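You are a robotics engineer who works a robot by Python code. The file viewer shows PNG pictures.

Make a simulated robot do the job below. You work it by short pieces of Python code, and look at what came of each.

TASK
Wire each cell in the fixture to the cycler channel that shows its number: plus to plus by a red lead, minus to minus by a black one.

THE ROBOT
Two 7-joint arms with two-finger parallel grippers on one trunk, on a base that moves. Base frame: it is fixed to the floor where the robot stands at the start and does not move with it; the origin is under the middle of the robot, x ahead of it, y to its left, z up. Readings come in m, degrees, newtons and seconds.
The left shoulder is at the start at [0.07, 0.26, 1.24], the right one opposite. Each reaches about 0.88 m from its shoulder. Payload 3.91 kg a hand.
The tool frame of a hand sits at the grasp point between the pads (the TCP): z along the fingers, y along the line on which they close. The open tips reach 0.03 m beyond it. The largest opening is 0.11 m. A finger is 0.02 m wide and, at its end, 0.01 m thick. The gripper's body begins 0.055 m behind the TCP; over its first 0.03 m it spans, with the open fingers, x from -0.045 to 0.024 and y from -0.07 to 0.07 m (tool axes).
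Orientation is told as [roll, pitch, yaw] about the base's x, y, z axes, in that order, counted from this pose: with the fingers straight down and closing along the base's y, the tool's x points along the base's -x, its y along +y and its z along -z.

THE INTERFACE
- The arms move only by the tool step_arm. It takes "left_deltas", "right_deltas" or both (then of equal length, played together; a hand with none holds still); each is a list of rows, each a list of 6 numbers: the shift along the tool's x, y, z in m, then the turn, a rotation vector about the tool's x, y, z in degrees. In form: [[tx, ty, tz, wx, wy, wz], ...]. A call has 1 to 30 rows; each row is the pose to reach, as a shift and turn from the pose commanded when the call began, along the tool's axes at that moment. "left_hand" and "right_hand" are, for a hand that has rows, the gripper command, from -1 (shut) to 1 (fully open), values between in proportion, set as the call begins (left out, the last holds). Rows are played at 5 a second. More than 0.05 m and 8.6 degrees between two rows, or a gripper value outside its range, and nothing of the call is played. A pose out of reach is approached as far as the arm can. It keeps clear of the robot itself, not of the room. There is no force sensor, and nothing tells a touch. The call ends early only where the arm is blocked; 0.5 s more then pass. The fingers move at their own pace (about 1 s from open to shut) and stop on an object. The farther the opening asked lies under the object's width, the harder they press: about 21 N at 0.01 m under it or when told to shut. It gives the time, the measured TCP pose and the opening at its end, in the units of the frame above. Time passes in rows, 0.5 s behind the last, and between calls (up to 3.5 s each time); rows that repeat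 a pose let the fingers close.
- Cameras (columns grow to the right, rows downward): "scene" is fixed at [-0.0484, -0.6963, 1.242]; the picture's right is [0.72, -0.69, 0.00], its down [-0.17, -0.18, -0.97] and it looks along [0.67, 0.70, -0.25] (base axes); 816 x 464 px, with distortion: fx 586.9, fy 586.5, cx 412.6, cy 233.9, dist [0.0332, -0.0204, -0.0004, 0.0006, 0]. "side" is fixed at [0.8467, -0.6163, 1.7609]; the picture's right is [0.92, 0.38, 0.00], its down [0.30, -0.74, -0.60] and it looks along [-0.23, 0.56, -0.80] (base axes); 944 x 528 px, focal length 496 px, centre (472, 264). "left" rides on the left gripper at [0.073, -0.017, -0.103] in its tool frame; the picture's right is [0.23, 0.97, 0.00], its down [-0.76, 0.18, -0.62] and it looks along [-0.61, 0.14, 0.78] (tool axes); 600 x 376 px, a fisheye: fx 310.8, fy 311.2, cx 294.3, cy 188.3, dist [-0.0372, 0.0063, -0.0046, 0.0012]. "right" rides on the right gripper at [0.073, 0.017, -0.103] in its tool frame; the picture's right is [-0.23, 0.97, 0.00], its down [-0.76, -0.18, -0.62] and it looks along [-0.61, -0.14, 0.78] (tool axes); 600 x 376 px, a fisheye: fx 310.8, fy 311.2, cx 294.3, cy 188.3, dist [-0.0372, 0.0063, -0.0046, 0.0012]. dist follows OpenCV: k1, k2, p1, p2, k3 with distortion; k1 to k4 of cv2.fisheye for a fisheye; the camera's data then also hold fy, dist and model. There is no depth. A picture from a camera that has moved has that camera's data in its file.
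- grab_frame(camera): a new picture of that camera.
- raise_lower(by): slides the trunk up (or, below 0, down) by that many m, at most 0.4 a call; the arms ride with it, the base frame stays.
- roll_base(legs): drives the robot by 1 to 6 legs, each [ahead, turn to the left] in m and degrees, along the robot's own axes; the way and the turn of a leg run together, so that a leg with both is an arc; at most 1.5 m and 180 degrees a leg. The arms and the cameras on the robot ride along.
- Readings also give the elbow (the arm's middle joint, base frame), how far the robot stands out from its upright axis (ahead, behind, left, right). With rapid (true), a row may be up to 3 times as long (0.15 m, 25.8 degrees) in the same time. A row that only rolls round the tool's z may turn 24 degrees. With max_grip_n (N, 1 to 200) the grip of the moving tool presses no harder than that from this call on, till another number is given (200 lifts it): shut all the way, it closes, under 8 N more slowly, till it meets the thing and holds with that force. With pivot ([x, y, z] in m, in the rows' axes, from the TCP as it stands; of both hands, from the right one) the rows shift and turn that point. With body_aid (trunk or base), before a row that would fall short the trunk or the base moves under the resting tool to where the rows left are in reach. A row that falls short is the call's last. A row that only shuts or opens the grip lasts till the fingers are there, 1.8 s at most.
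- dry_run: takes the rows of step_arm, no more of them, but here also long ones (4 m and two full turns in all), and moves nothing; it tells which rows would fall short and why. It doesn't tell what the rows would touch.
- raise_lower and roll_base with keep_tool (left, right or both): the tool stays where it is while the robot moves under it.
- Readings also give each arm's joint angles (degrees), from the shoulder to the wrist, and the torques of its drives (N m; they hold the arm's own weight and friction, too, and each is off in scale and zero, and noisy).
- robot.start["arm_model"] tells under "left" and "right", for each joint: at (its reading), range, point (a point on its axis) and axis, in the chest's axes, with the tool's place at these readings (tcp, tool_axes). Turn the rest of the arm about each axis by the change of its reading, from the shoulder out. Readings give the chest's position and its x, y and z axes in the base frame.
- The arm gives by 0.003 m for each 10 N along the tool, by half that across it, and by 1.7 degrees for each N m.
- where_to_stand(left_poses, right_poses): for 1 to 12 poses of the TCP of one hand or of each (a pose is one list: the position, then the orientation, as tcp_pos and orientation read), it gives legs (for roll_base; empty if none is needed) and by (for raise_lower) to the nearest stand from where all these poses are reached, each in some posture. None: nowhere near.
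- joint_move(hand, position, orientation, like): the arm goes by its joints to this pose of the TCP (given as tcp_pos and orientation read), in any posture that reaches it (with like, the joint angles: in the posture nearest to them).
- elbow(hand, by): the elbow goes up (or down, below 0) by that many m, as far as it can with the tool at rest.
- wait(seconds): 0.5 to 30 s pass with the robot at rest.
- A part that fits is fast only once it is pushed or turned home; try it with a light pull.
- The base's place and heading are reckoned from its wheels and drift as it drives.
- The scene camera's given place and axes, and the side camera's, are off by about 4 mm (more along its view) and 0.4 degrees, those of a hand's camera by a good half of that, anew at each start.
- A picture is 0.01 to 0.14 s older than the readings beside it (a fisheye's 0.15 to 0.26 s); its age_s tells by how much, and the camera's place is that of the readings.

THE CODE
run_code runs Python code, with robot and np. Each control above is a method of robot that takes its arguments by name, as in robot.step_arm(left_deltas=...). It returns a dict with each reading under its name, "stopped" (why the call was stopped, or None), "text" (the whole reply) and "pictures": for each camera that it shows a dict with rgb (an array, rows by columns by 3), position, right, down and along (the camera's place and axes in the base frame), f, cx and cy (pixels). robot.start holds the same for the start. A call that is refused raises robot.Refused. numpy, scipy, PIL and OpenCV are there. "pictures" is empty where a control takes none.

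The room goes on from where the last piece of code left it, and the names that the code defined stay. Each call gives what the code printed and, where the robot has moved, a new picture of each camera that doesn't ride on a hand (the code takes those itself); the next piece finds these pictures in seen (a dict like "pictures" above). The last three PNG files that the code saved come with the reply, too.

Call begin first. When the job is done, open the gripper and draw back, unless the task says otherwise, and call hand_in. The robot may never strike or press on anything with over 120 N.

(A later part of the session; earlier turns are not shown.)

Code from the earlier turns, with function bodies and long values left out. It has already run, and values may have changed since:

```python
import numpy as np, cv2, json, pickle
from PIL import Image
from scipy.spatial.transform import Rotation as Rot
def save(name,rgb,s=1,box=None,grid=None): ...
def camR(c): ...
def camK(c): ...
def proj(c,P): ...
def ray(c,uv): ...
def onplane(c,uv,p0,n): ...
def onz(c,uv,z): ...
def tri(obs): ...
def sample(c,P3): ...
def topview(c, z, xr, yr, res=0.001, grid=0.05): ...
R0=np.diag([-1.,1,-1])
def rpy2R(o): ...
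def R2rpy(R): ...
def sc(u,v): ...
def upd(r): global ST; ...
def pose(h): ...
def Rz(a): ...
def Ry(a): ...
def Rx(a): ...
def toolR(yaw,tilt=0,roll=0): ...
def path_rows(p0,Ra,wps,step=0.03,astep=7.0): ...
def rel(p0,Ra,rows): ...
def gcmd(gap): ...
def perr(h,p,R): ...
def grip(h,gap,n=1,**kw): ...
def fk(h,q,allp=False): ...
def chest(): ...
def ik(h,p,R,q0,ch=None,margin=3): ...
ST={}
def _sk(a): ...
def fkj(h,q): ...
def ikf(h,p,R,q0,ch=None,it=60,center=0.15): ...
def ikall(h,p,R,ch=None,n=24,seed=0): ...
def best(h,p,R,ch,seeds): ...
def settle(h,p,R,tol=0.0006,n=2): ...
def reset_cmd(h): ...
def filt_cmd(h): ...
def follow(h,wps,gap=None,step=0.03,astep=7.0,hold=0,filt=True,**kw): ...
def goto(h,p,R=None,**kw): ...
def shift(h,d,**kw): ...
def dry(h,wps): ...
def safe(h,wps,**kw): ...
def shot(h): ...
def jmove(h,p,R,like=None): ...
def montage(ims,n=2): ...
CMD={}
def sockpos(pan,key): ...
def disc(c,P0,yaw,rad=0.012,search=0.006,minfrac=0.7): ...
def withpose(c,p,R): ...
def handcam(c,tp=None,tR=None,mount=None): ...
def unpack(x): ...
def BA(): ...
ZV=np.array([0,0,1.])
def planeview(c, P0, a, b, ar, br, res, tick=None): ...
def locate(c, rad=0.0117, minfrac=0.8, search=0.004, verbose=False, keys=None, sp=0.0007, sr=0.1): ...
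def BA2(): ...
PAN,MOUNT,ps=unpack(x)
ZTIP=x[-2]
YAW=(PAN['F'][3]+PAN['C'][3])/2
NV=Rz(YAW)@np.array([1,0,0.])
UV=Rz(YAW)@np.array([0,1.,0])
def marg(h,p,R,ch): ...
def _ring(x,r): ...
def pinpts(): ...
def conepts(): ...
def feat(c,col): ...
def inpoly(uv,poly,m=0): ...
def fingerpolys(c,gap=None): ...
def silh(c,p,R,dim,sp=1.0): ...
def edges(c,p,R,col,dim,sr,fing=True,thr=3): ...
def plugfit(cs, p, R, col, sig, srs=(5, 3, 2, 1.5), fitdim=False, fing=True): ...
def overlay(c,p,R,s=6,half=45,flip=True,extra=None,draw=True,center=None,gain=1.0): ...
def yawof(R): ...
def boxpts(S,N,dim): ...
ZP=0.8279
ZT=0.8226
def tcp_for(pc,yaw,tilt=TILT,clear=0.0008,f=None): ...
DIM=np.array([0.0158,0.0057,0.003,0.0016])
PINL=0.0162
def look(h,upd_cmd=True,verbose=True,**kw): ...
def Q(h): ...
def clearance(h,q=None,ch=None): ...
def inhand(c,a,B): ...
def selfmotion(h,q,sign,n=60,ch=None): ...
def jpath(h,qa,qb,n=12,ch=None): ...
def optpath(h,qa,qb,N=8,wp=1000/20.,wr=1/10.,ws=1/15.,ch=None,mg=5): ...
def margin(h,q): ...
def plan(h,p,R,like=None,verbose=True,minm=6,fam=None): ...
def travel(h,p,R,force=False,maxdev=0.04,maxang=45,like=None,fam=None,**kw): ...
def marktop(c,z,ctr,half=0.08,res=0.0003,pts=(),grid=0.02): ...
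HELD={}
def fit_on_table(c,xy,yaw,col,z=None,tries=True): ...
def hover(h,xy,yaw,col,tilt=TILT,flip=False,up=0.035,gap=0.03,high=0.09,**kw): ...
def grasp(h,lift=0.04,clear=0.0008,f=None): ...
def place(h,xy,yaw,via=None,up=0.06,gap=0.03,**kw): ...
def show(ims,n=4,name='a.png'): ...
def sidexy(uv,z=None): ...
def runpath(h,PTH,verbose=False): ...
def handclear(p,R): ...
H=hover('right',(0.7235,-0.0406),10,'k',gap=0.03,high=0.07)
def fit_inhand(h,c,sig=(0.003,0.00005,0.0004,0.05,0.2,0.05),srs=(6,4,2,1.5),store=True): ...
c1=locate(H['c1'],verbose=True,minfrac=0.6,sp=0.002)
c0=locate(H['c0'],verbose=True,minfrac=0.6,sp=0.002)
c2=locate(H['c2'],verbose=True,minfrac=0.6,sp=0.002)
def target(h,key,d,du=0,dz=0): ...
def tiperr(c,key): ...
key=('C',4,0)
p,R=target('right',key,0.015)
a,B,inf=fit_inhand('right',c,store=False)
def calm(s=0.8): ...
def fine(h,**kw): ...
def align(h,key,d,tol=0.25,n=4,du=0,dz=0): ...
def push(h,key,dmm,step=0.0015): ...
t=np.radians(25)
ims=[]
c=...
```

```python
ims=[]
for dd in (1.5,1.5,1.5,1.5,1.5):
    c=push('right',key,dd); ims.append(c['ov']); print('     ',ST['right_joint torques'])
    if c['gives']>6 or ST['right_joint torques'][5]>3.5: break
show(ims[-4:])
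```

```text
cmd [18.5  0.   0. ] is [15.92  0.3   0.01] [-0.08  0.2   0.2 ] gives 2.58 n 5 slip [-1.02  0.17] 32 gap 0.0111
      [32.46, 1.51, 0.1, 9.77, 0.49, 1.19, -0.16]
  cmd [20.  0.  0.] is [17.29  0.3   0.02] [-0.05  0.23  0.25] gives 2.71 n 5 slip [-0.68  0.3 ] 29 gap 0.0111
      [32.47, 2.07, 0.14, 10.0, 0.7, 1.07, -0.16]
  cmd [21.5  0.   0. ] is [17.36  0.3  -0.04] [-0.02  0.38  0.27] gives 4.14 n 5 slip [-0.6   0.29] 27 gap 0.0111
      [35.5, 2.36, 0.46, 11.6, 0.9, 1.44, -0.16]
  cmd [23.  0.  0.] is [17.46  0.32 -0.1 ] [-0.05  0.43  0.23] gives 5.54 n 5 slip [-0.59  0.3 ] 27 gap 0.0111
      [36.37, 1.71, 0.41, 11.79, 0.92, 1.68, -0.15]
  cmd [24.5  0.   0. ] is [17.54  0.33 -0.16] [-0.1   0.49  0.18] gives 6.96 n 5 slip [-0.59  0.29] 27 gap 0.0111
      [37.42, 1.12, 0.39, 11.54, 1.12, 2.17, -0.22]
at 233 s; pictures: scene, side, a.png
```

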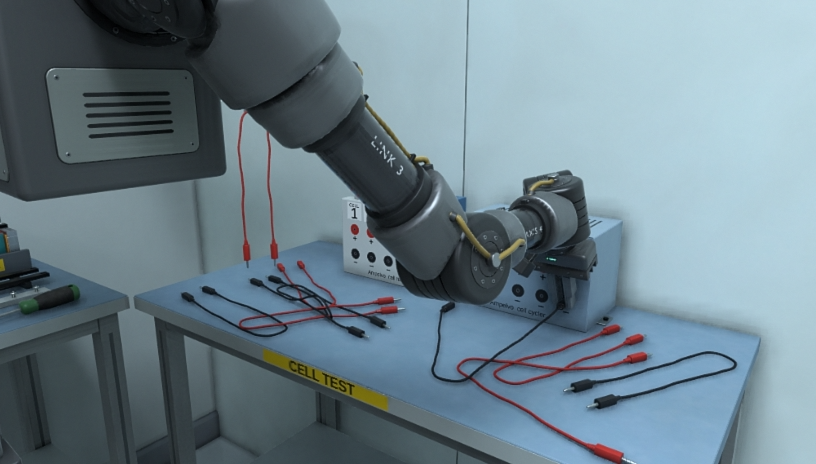

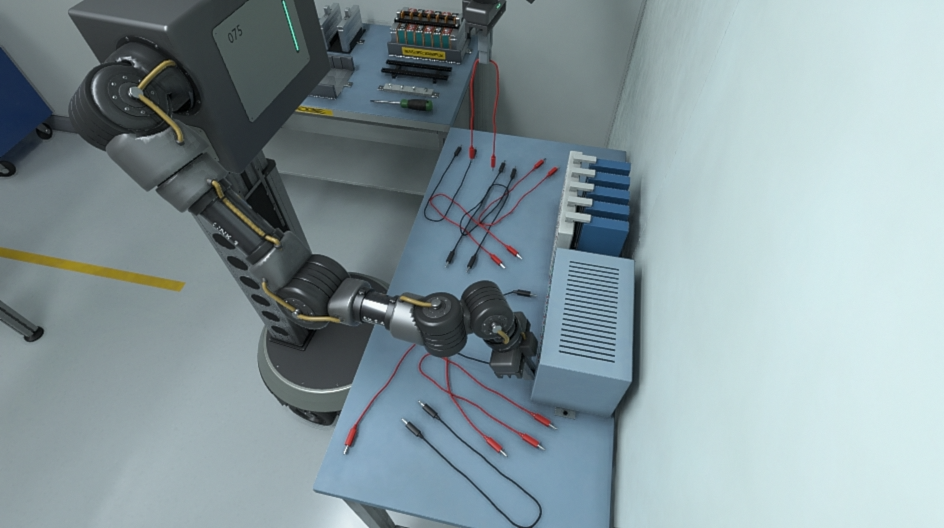

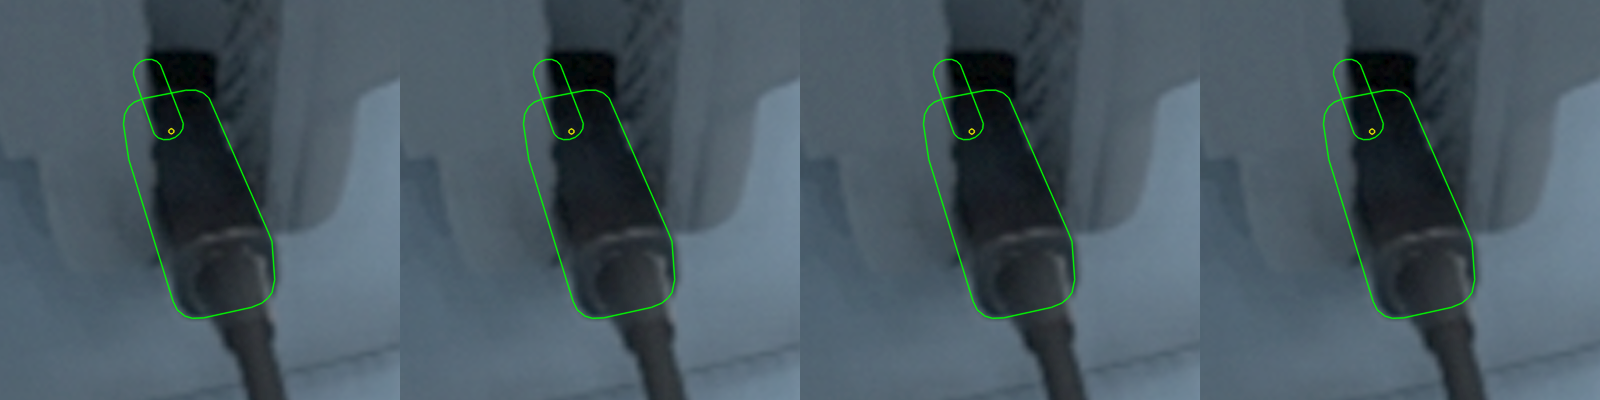

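```python
for dd in (-7,-2,6): c=push('right',key,dd); print('     ',ST['right_joint torques'])
shift('right',-NV*0.004,step=0.002); print(grip('right',0.026))
c=fine('right'); 
def seat(c,key,col,draw=True):
    a0=sockpos(PAN,key)-NV*DIM[0]; return overlay(c,a0,Rz(YAW),s=4,half=50,gain=1.5 if col=='k' else 1,draw=draw)
ims=[seat(c,key,'k')]
p,R=CMD['right']; follow('right',[(p-NV*0.008+ZV*0.02,R),(p-NV*0.04+ZV*0.06,R)],step=0.012)
c=fine('right'); ims.append(seat(c,key,'k')); ims.append(seat(c,key,'k',False))
a,B,inf=plugfit([c],sockpos(PAN,key)-NV*DIM[0],Rz(YAW),'k',[.003,.0003,.0003,3,1,1],srs=(3,2,1.5)); print(inf)
show(ims)
```

```text
cmd [17.5  0.   0. ] is [17.35  0.32  0.06] [-0.04  0.12  0.16] gives 0.15 n 5 slip [-0.64  0.29] 27 gap 0.0111
      [30.51, 1.84, -0.02, 9.88, 0.19, 0.53, -0.15]
  cmd [15.5  0.   0. ] is [17.23  0.28  0.11] [-0.09 -0.03  0.05] gives -1.73 n 4 slip [-0.61  0.29] 27 gap 0.0111
      [26.02, 1.57, -0.33, 8.45, -0.18, 0.07, -0.22]
  cmd [21.5  0.   0. ] is [17.45  0.33 -0.07] [-0.06  0.23  0.13] gives 4.05 n 5 slip [-0.63  0.29] 27 gap 0.0111
      [32.96, 1.28, -0.09, 10.27, 0.59, 1.25, -0.2]
0.0259
{'n': 60, 'med': 0.11, 'd': array([ 1.25, -0.12,  0.  , -4.04, -0.17,  0.04]), 'dim': array([0.0158, 0.0057, 0.003 , 0.0016])}
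at 244 s; pictures: scene, side, a.png
```

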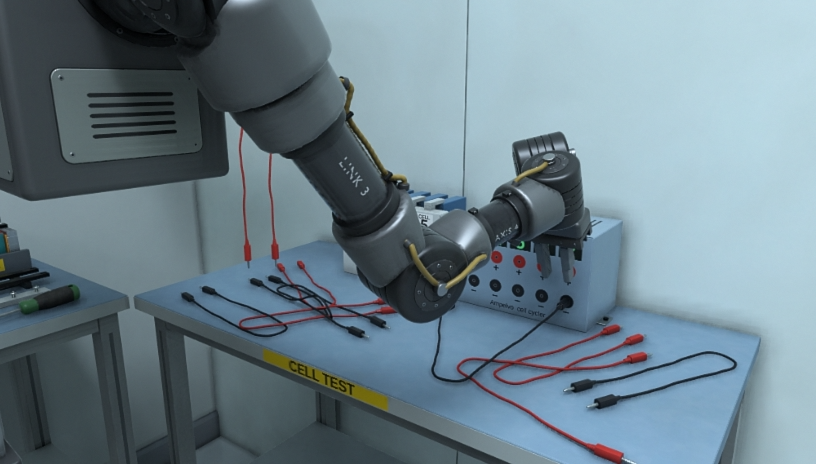

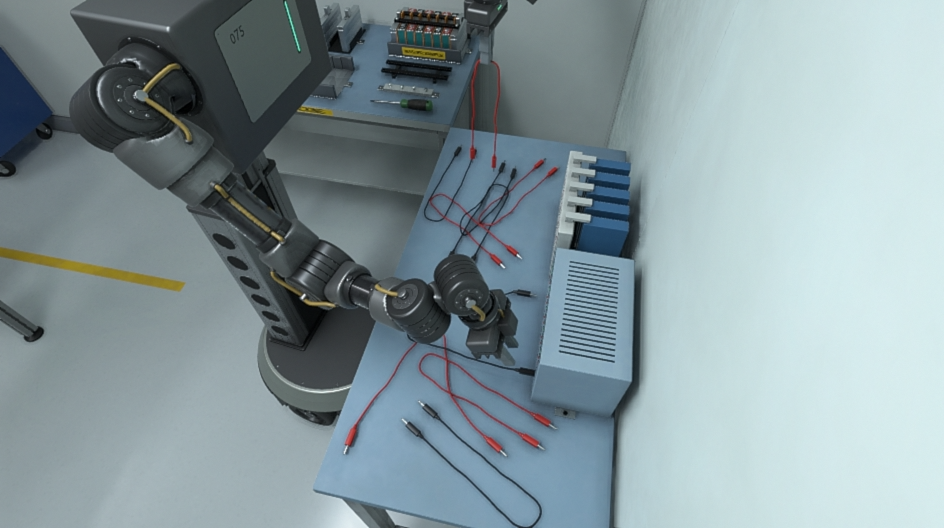

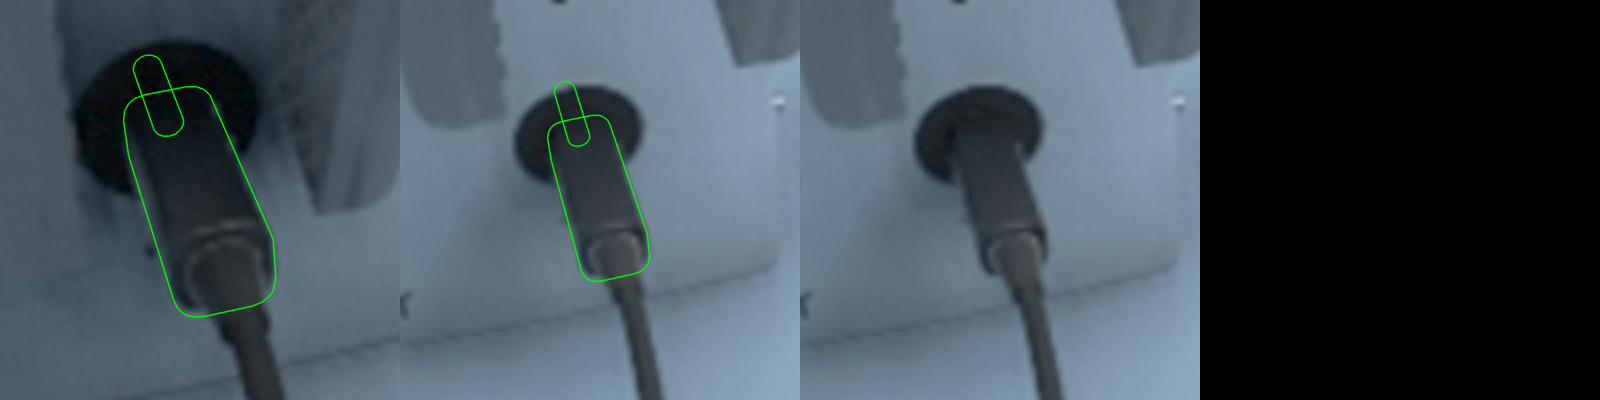

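```python
travel('right',(0.68,-0.22,0.96),toolR(10,25),gap=0.11)
travel('right',(0.58,-0.2,0.97),toolR(80,0),force=True,fam=lambda q:q[2]<-80)
travel('right',(0.53,-0.15,0.97),toolR(90,-20),hold=2); print(Q('right'))
cr=look('right'); Image.fromarray(topview(cr,ZT+0.003,(0.38,0.75),(-0.4,0.15),0.0005)).save('a.png')
```

```text
plan right [  95.   31. -120.  105.  -62.   -3.   87.] dev 0.035 ang 22 clear 0.123 margin 22 zmin 0.948 n 5
([91, 11, -116, 105, -85, -3, 100], [0.54, -0.27, 1.32])
locate right 5 [ 0.59 -2.69  1.43 -0.02 -0.14 -0.08] 0.051761086984626774
at 254 s; pictures: scene, side, a.png
```

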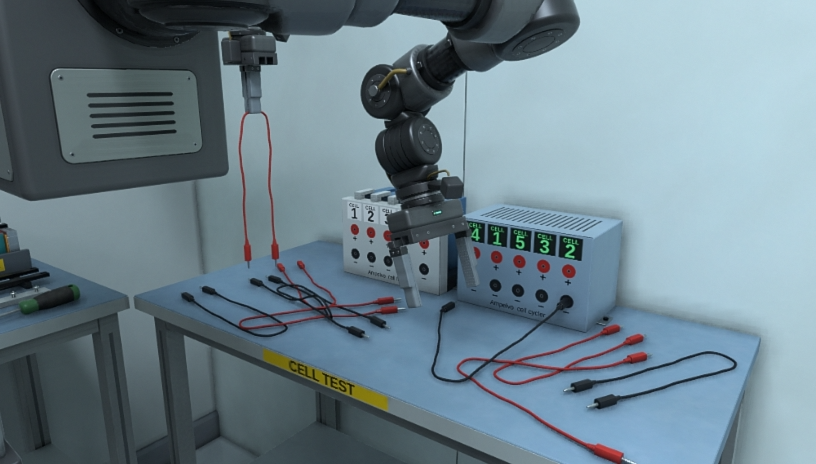

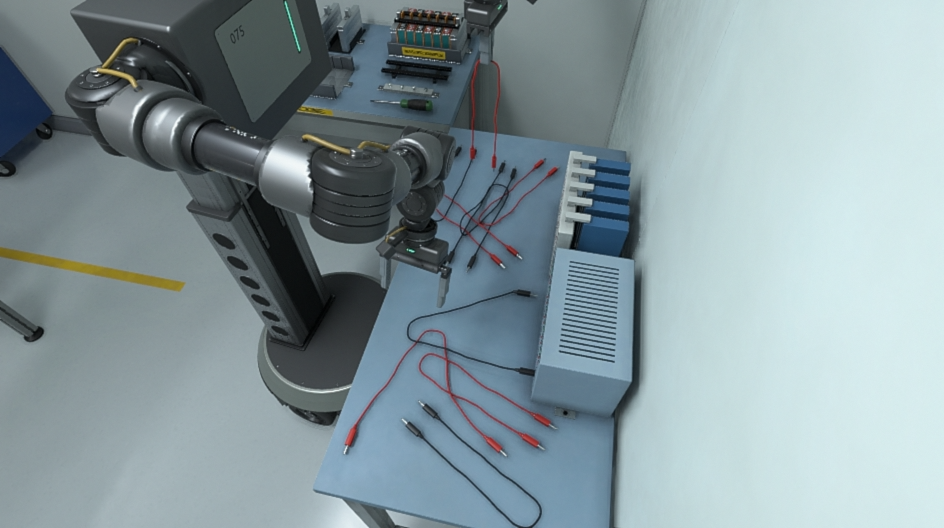

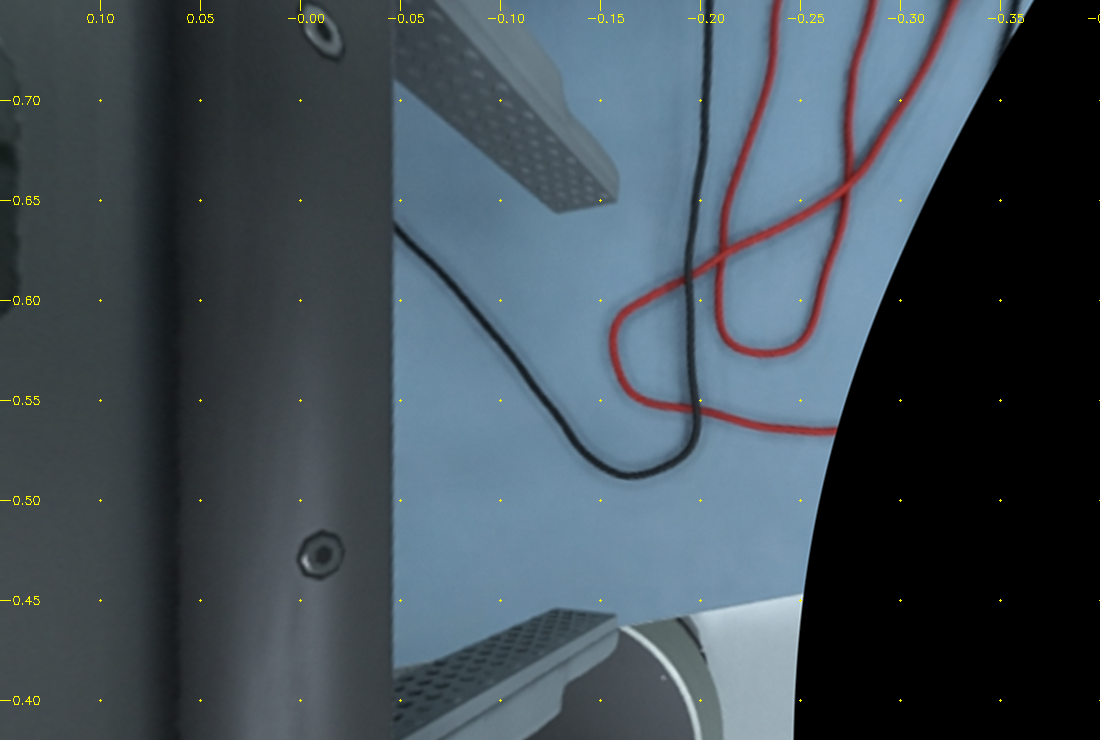

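```python
travel('right',(0.58,-0.38,1.05),toolR(70,5)); print(Q('right'))
def layR(lean): return Rz(YAW)@Rx(-lean)@Rz(-180)@R0   # fingers lean toward the right
print(layR(25)[:,2])
P0=np.array([0.50,-0.19,0]); 
for lean in (0,20,30,40):
    R=layR(lean); tipz=ZT+0.285
    wp=[((0.50,0.1,1.21),layR(0)),(P0+ZV*(tipz+0.05)-R[:,2]*0.025,R),(P0+ZV*tipz-R[:,2]*0.025,R),(P0+UV*0.15+ZV*(ZT+0.12),layR(lean/2)),(P0+UV*0.29+ZV*(ZT+0.03),layR(0))]
    print(lean,dry('left',wp))
```

```text
([108, 59, -121, 107, -68, 6, 72], [0.4, -0.55, 1.38])
[ 0.0753 -0.4159 -0.9063]
0 left hand would fall short: row 2, 3, 4 (row 2: the arm would meet the robot's body; short by 0.09 m and 0.0 degrees; another posture of the arm reaches the last pose; with body_aid the robot looks for a place from which the rows are in reach)
20 every row is in reach
30 every row is in reach
40 every row is in reach
at 257 s; pictures: scene, side
```

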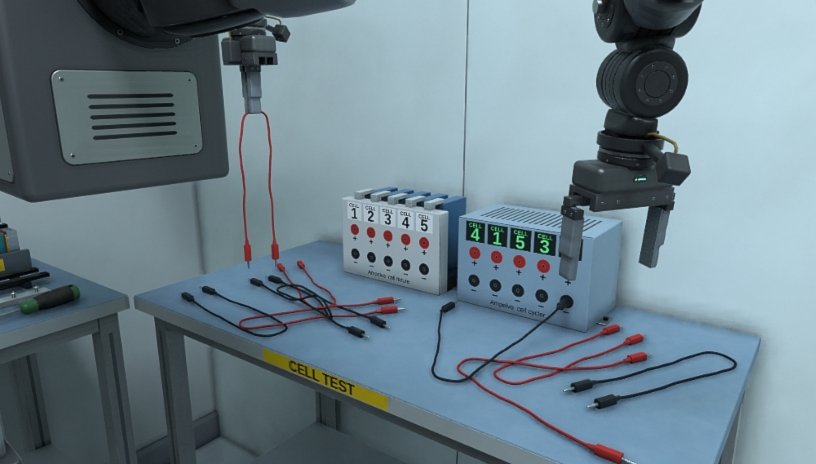

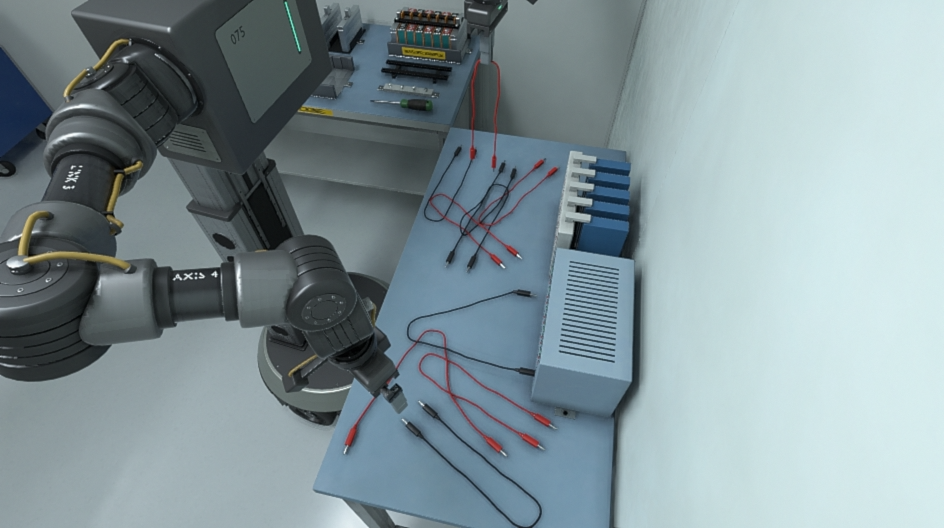

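```python
cs=shot('scene'); cd=shot('side')
print(tri([(cs,(249,268)),(cd,(472,162))]),tri([(cs,(277,267)),(cd,(495,171))]),CMD['left'][0])
R=layR(25); P0=np.array([0.497,-0.195,0])
safe('left',[((0.50,0.1,1.21),layR(5)),(P0+ZV*(ZT+0.33)-R[:,2]*0.025,R)],step=0.015,astep=3); calm(2.0)
cs=shot('scene'); cd=shot('side')
show([cv2.resize(cs['rgb'][130:450,300:620],None,fx=2,fy=2),cv2.resize(cd['rgb'][150:470,300:620],None,fx=2,fy=2)],2)
```

```text
(array([0.4708, 0.294 , 0.8956]), [[0.3, 0.3], [-0.1, -0.3]]) (array([0.5334, 0.2981, 0.8827]), [[0.2, 0.2], [-0.1, -0.3]]) [0.5001 0.3    1.2099]
at 267 s; pictures: scene, side, a.png
```

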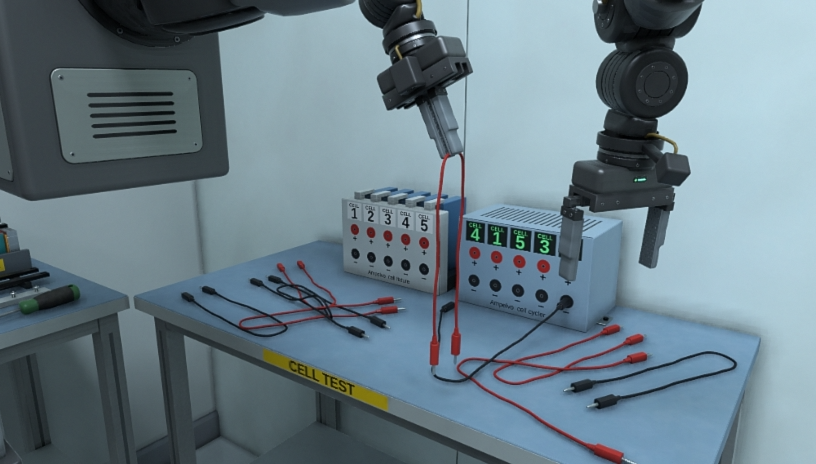

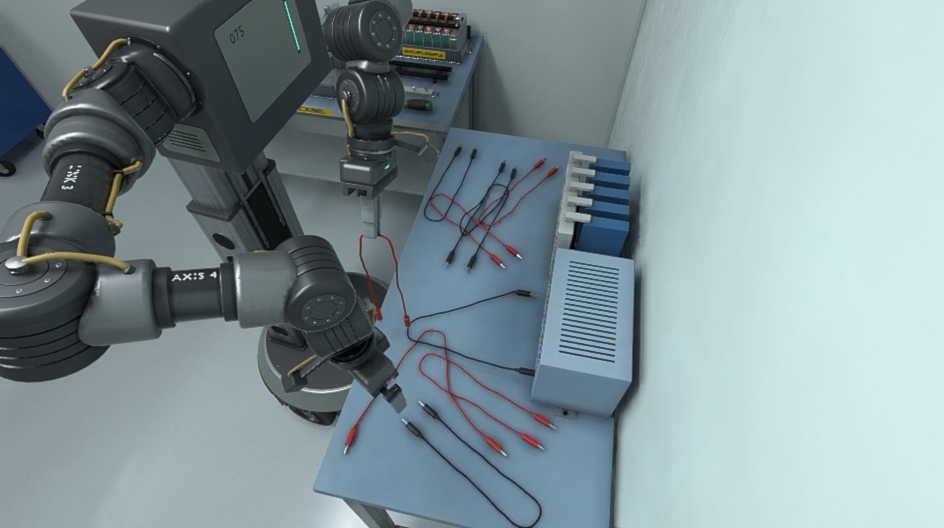

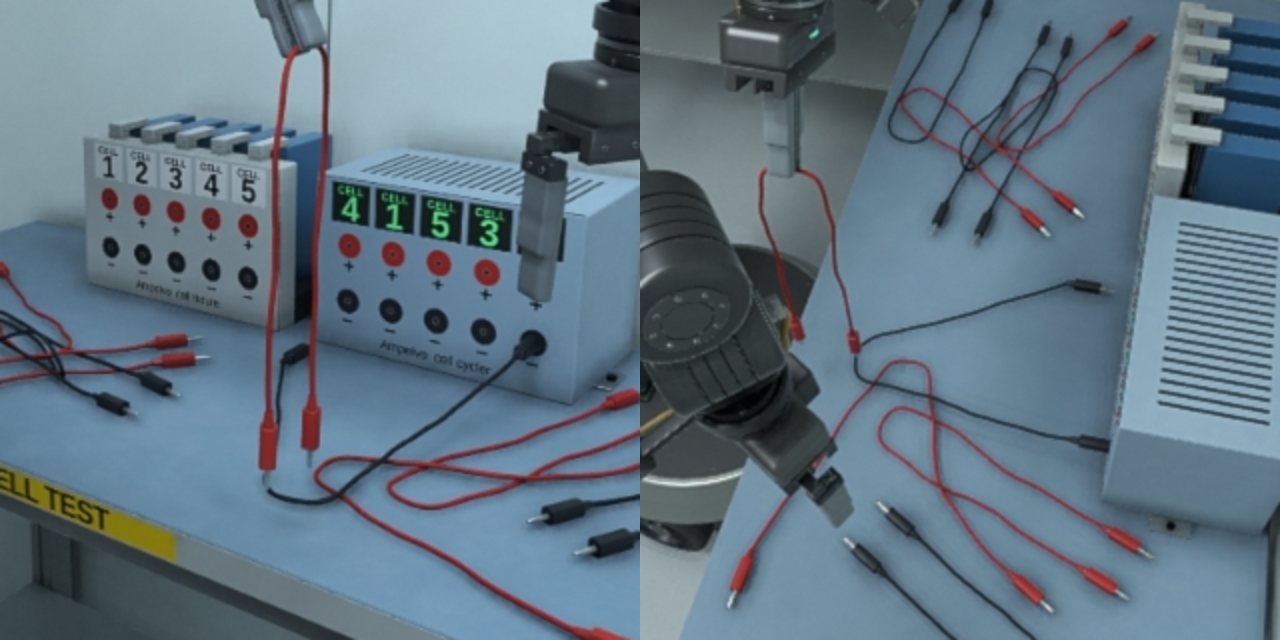

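```python
def laywps(P0,D,Rf,L=0.29):
    out=[]
    for hh,s,f in ((L+0.003,0,1),(L-0.015,0.05,1),(L*0.7,0.5*L,0.7),(L*0.35,0.8*L,0.35),(0.03,0.97*L,0),(0.004,L,0)):
        R=Rf(f); out.append((np.array([P0[0],P0[1],ZT+hh])+D*s-R[:,2]*(ZTIP-0.002),R))
    return out
P0=np.array([0.502,-0.19,0])
safe('left',laywps(P0,UV,lambda f:layR(25*f)),step=0.015,astep=4,hold=2)
grip('left',0.02); shift('left',[0,0,0.08],step=0.02); print(Q('left'))
safe('left',[((0.50,0.15,1.0),toolR(-120,0))])
cd=shot('side'); Image.fromarray(topview(cd,ZP,(0.35,0.8),(-0.35,0.25),0.0007)).save('a.png')
```

```text
([89, 4, -121, 112, -60, -12, 20], [0.49, 0.3, 1.31])
at 279 s; pictures: scene, side, a.png
```

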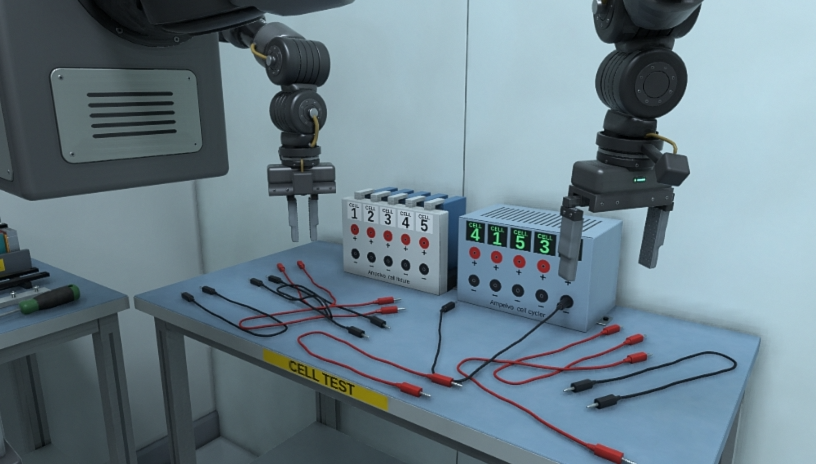

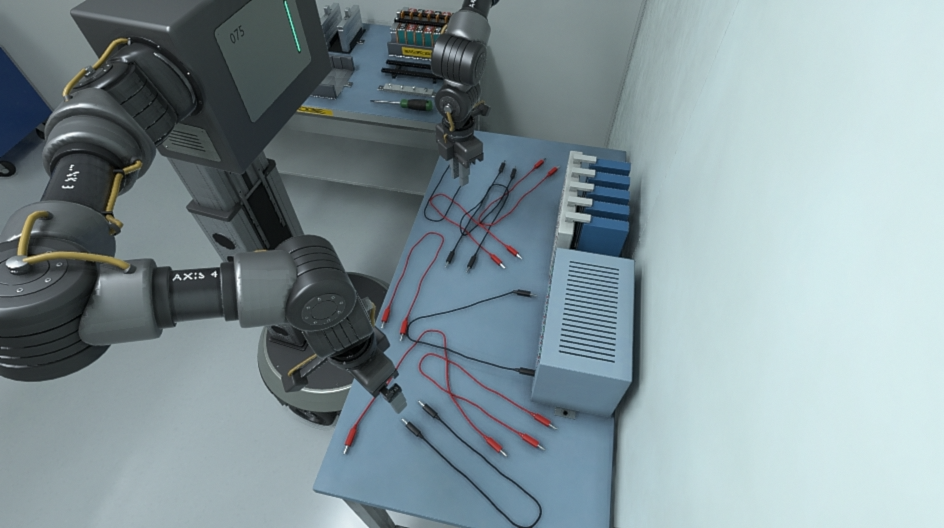

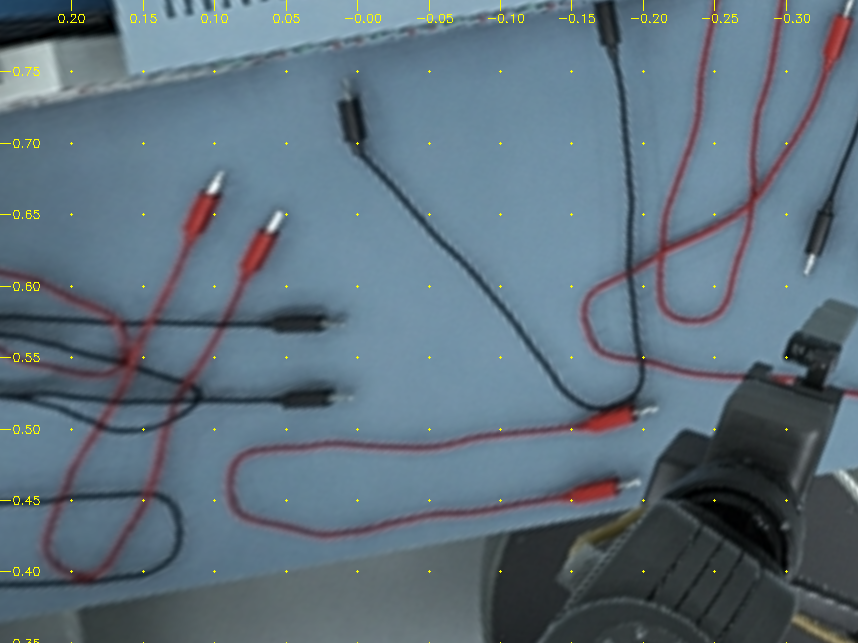

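```python
safe('left',[((0.53,0.17,0.92),toolR(-90,0))],gap=0.11,hold=2); calm(); c1=look('left')
safe('left',[((0.53,0.29,0.91),toolR(-90,0))],hold=2); calm(); c2=look('left')
safe('left',[((0.53,0.18,0.905),toolR(-175,0))],hold=2); calm(); c3=look('left')
save('a.png',c1['rgb'][::-1,::-1],2.5,(60,100,540,376)); save('b.png',c2['rgb'][::-1,::-1],2.5,(60,100,540,376)); save('c.png',c3['rgb'][::-1,::-1],2.5,(0,100,600,376))
```

```text
locate left 8 [-0.25  1.65 -0.35 -0.04 -0.02  0.04] 0.034750475614834624
locate left 4 [ 0.24 -0.1  -1.   -0.03  0.01  0.02] 0.030157811364733774
locate left 0 [0. 0. 0. 0. 0. 0.] None
at 287 s; pictures: scene, side, a.png, b.png, c.png
```

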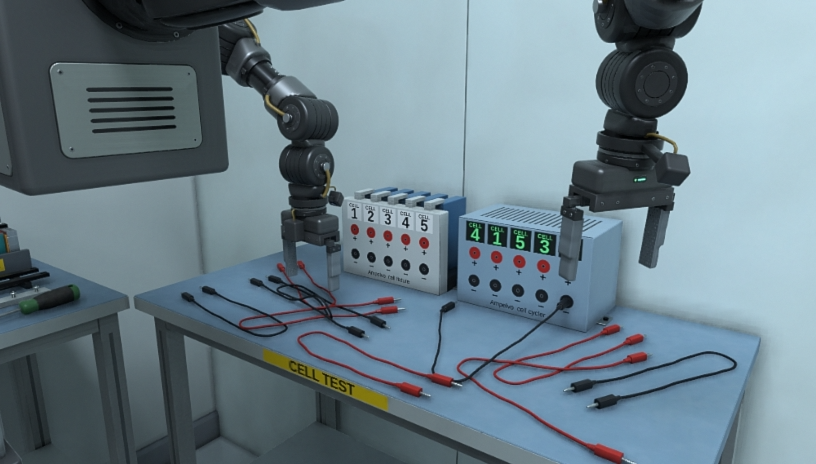

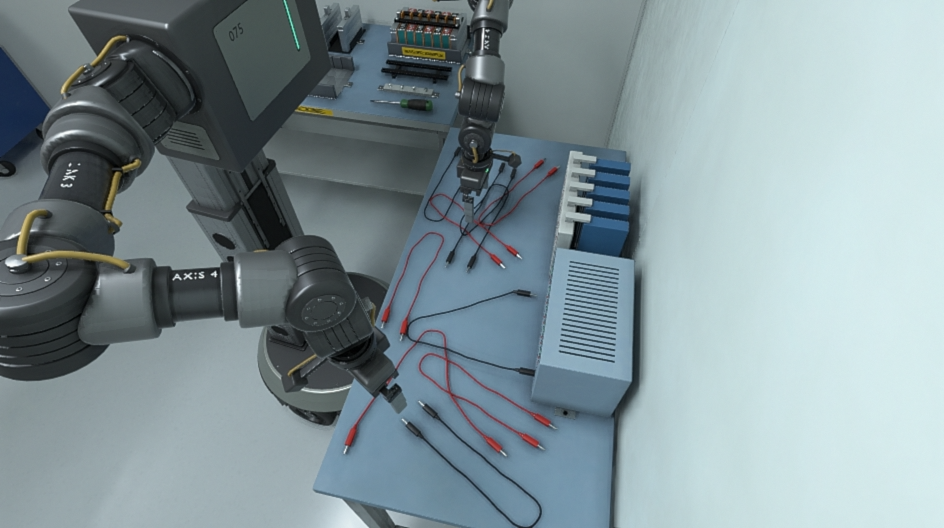

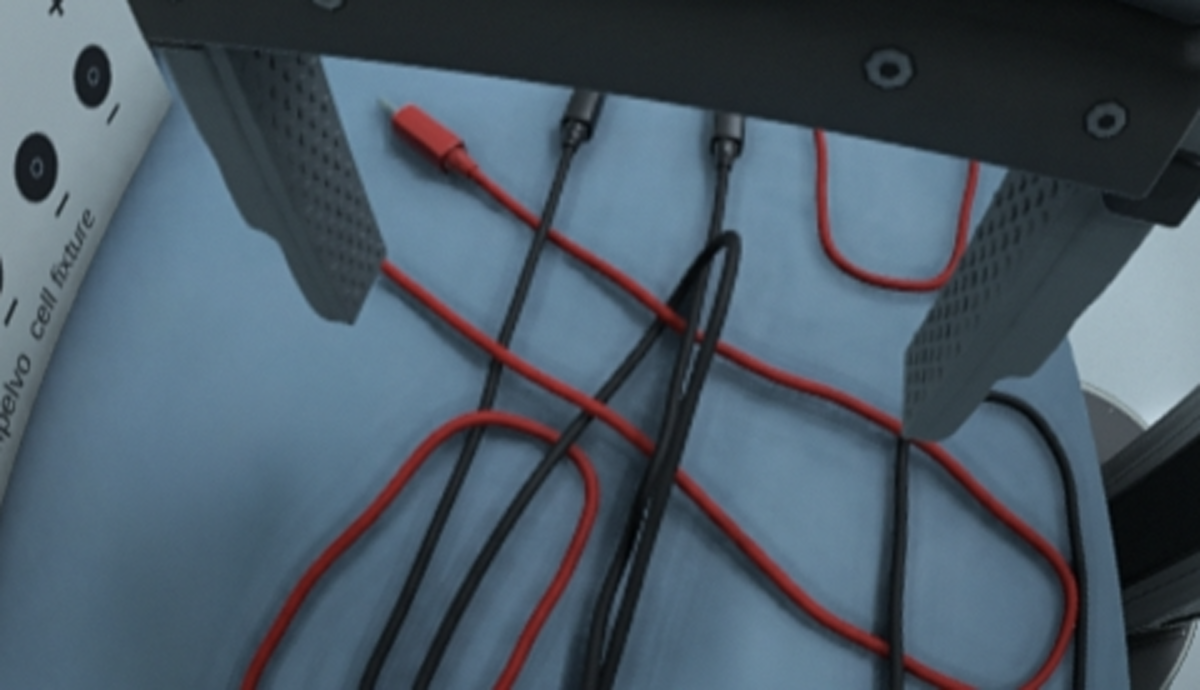

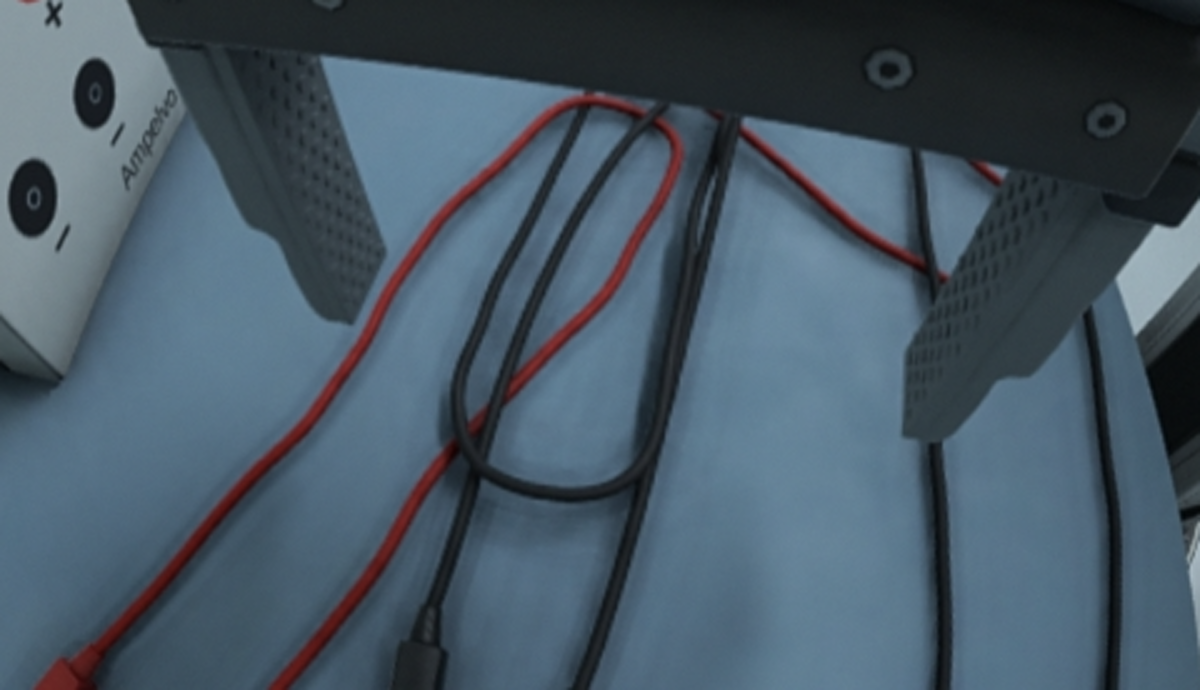

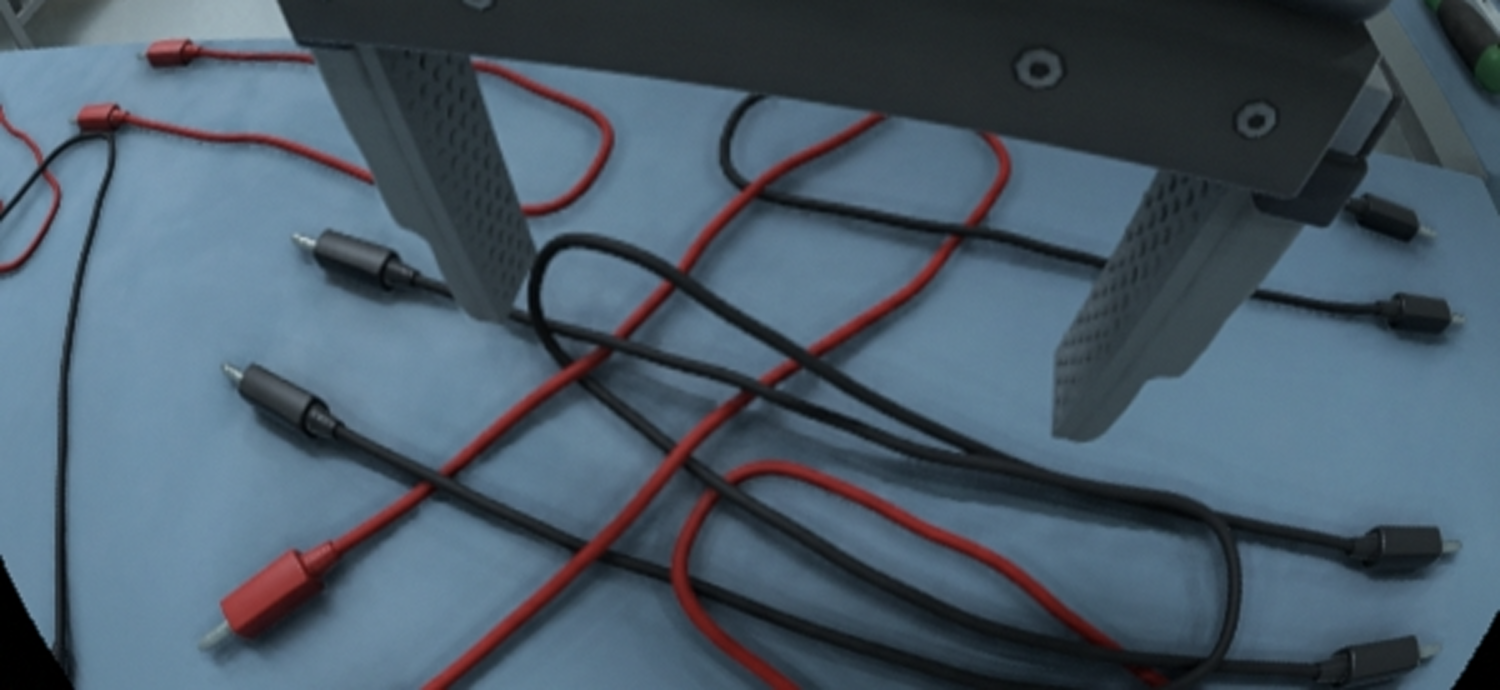

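```python
safe('left',[((0.545,0.31,0.895),toolR(-179,0))],gap=0.022,hold=2); calm(); c4=look('left')
show([marktop(c2,ZT+0.007,(0.545,0.30),half=0.06,res=0.00025,pts=[c4['ep']]),marktop(c4,ZT+0.007,(0.545,0.30),half=0.06,res=0.00025,pts=[c4['ep']]),marktop(c3,ZT+0.007,(0.545,0.30),half=0.06,res=0.00025,pts=[c4['ep']])],3)
```

```text
locate left 0 [0. 0. 0. 0. 0. 0.] None
at 290 s; pictures: scene, side, a.png
```

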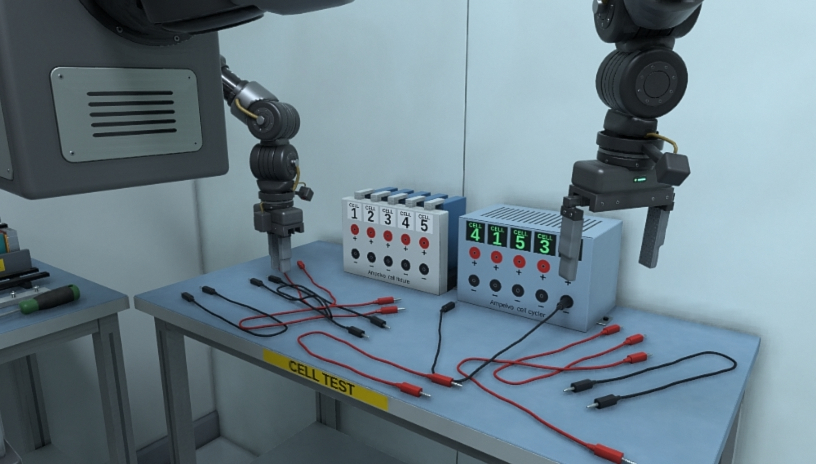

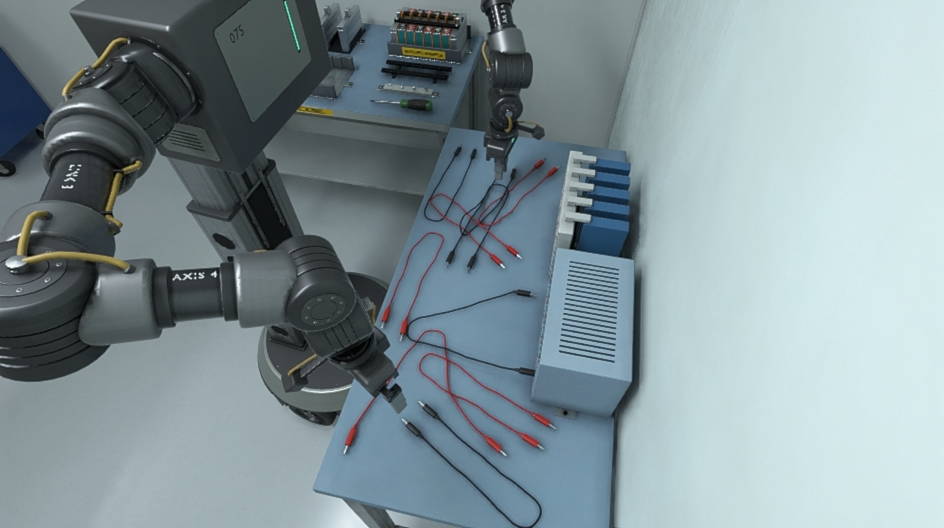

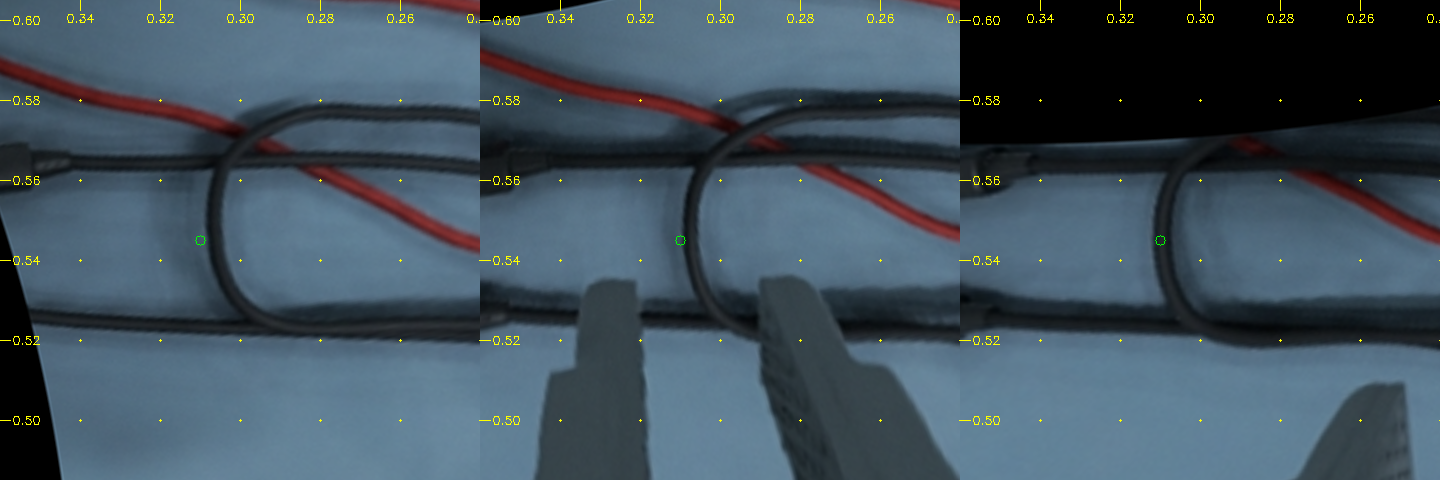

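```python
def scenecrop(box=(170,120,520,400),s=2.2): return cv2.resize(shot('scene')['rgb'][box[1]:box[3],box[0]:box[2]],None,fx=s,fy=s,interpolation=cv2.INTER_CUBIC)
R=toolR(-179,0)
goto('left',(0.545,0.3065,ZT+ZTIP+0.004),R,step=0.012,hold=1); print(grip('left',0))
ims=[]
for wp in ([((0.546,0.305,0.89),R),((0.55,0.275,0.97),R)],[((0.555,0.22,1.06),R)],[((0.555,0.18,1.13),R)]):
    safe('left',wp,step=0.012,hold=3); ims.append(scenecrop(s=1.8))
print(ST['left_finger_gap']); show(ims,3)
```

```text
0.0035
0.0035
at 301 s; pictures: scene, side, a.png
```

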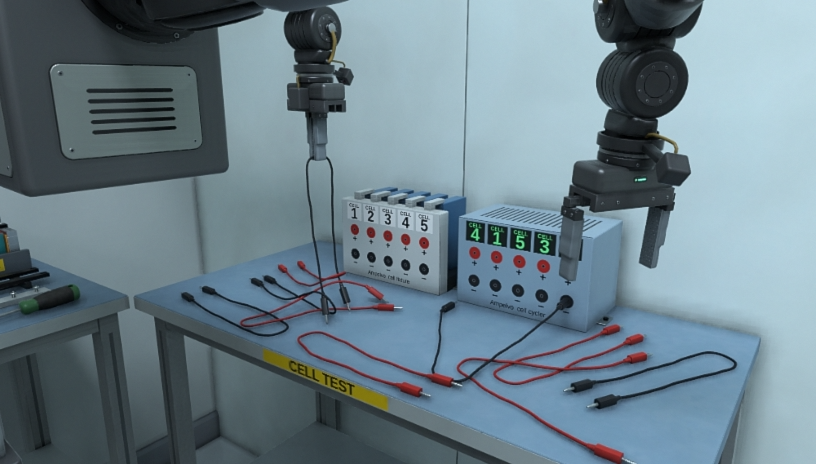

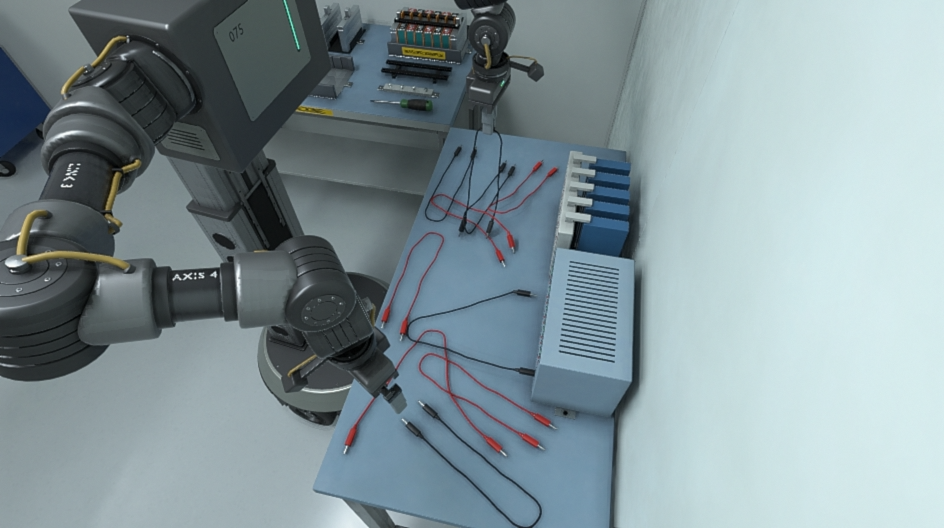

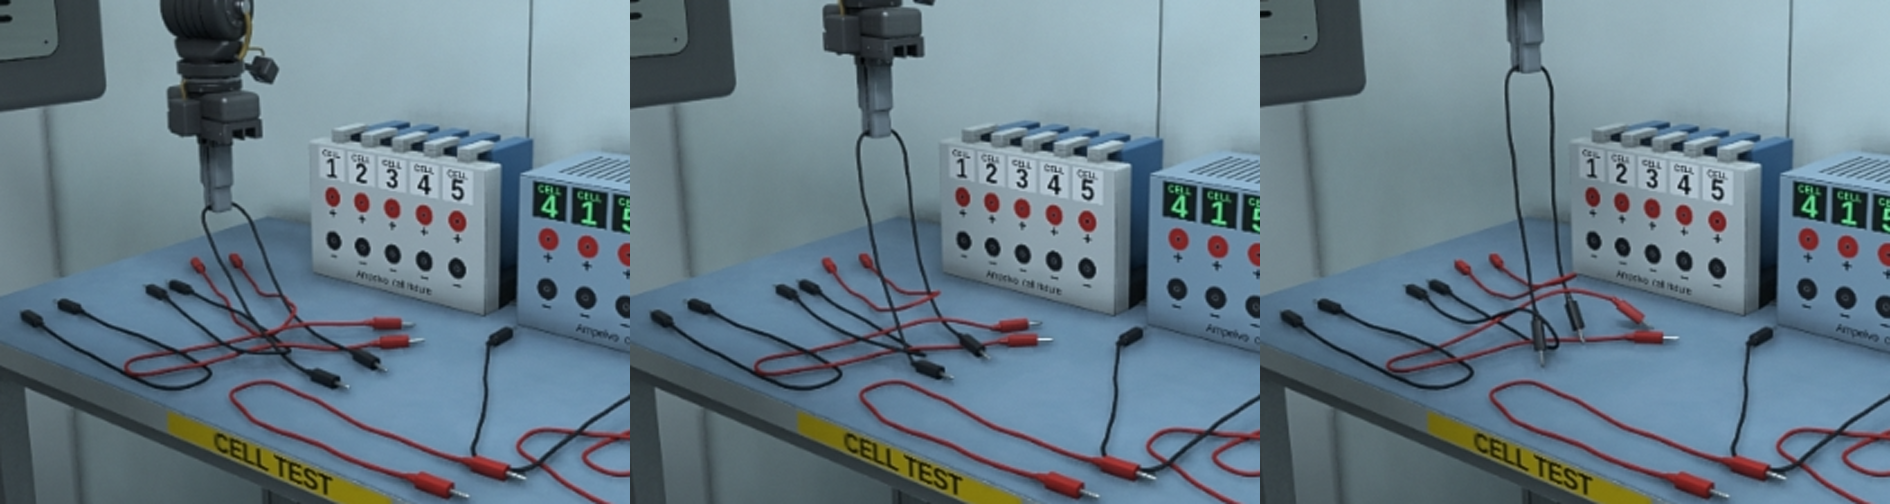

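```python
ims=[]
for wp in ([((0.555,0.19,1.17),R)],[((0.56,0.26,1.19),R)],[((0.56,0.29,1.22),R)]):
    safe('left',wp,step=0.015,hold=4); ims.append(scenecrop(s=1.8))
show(ims,3)
```

```text
at 309 s; pictures: scene, side, a.png
```

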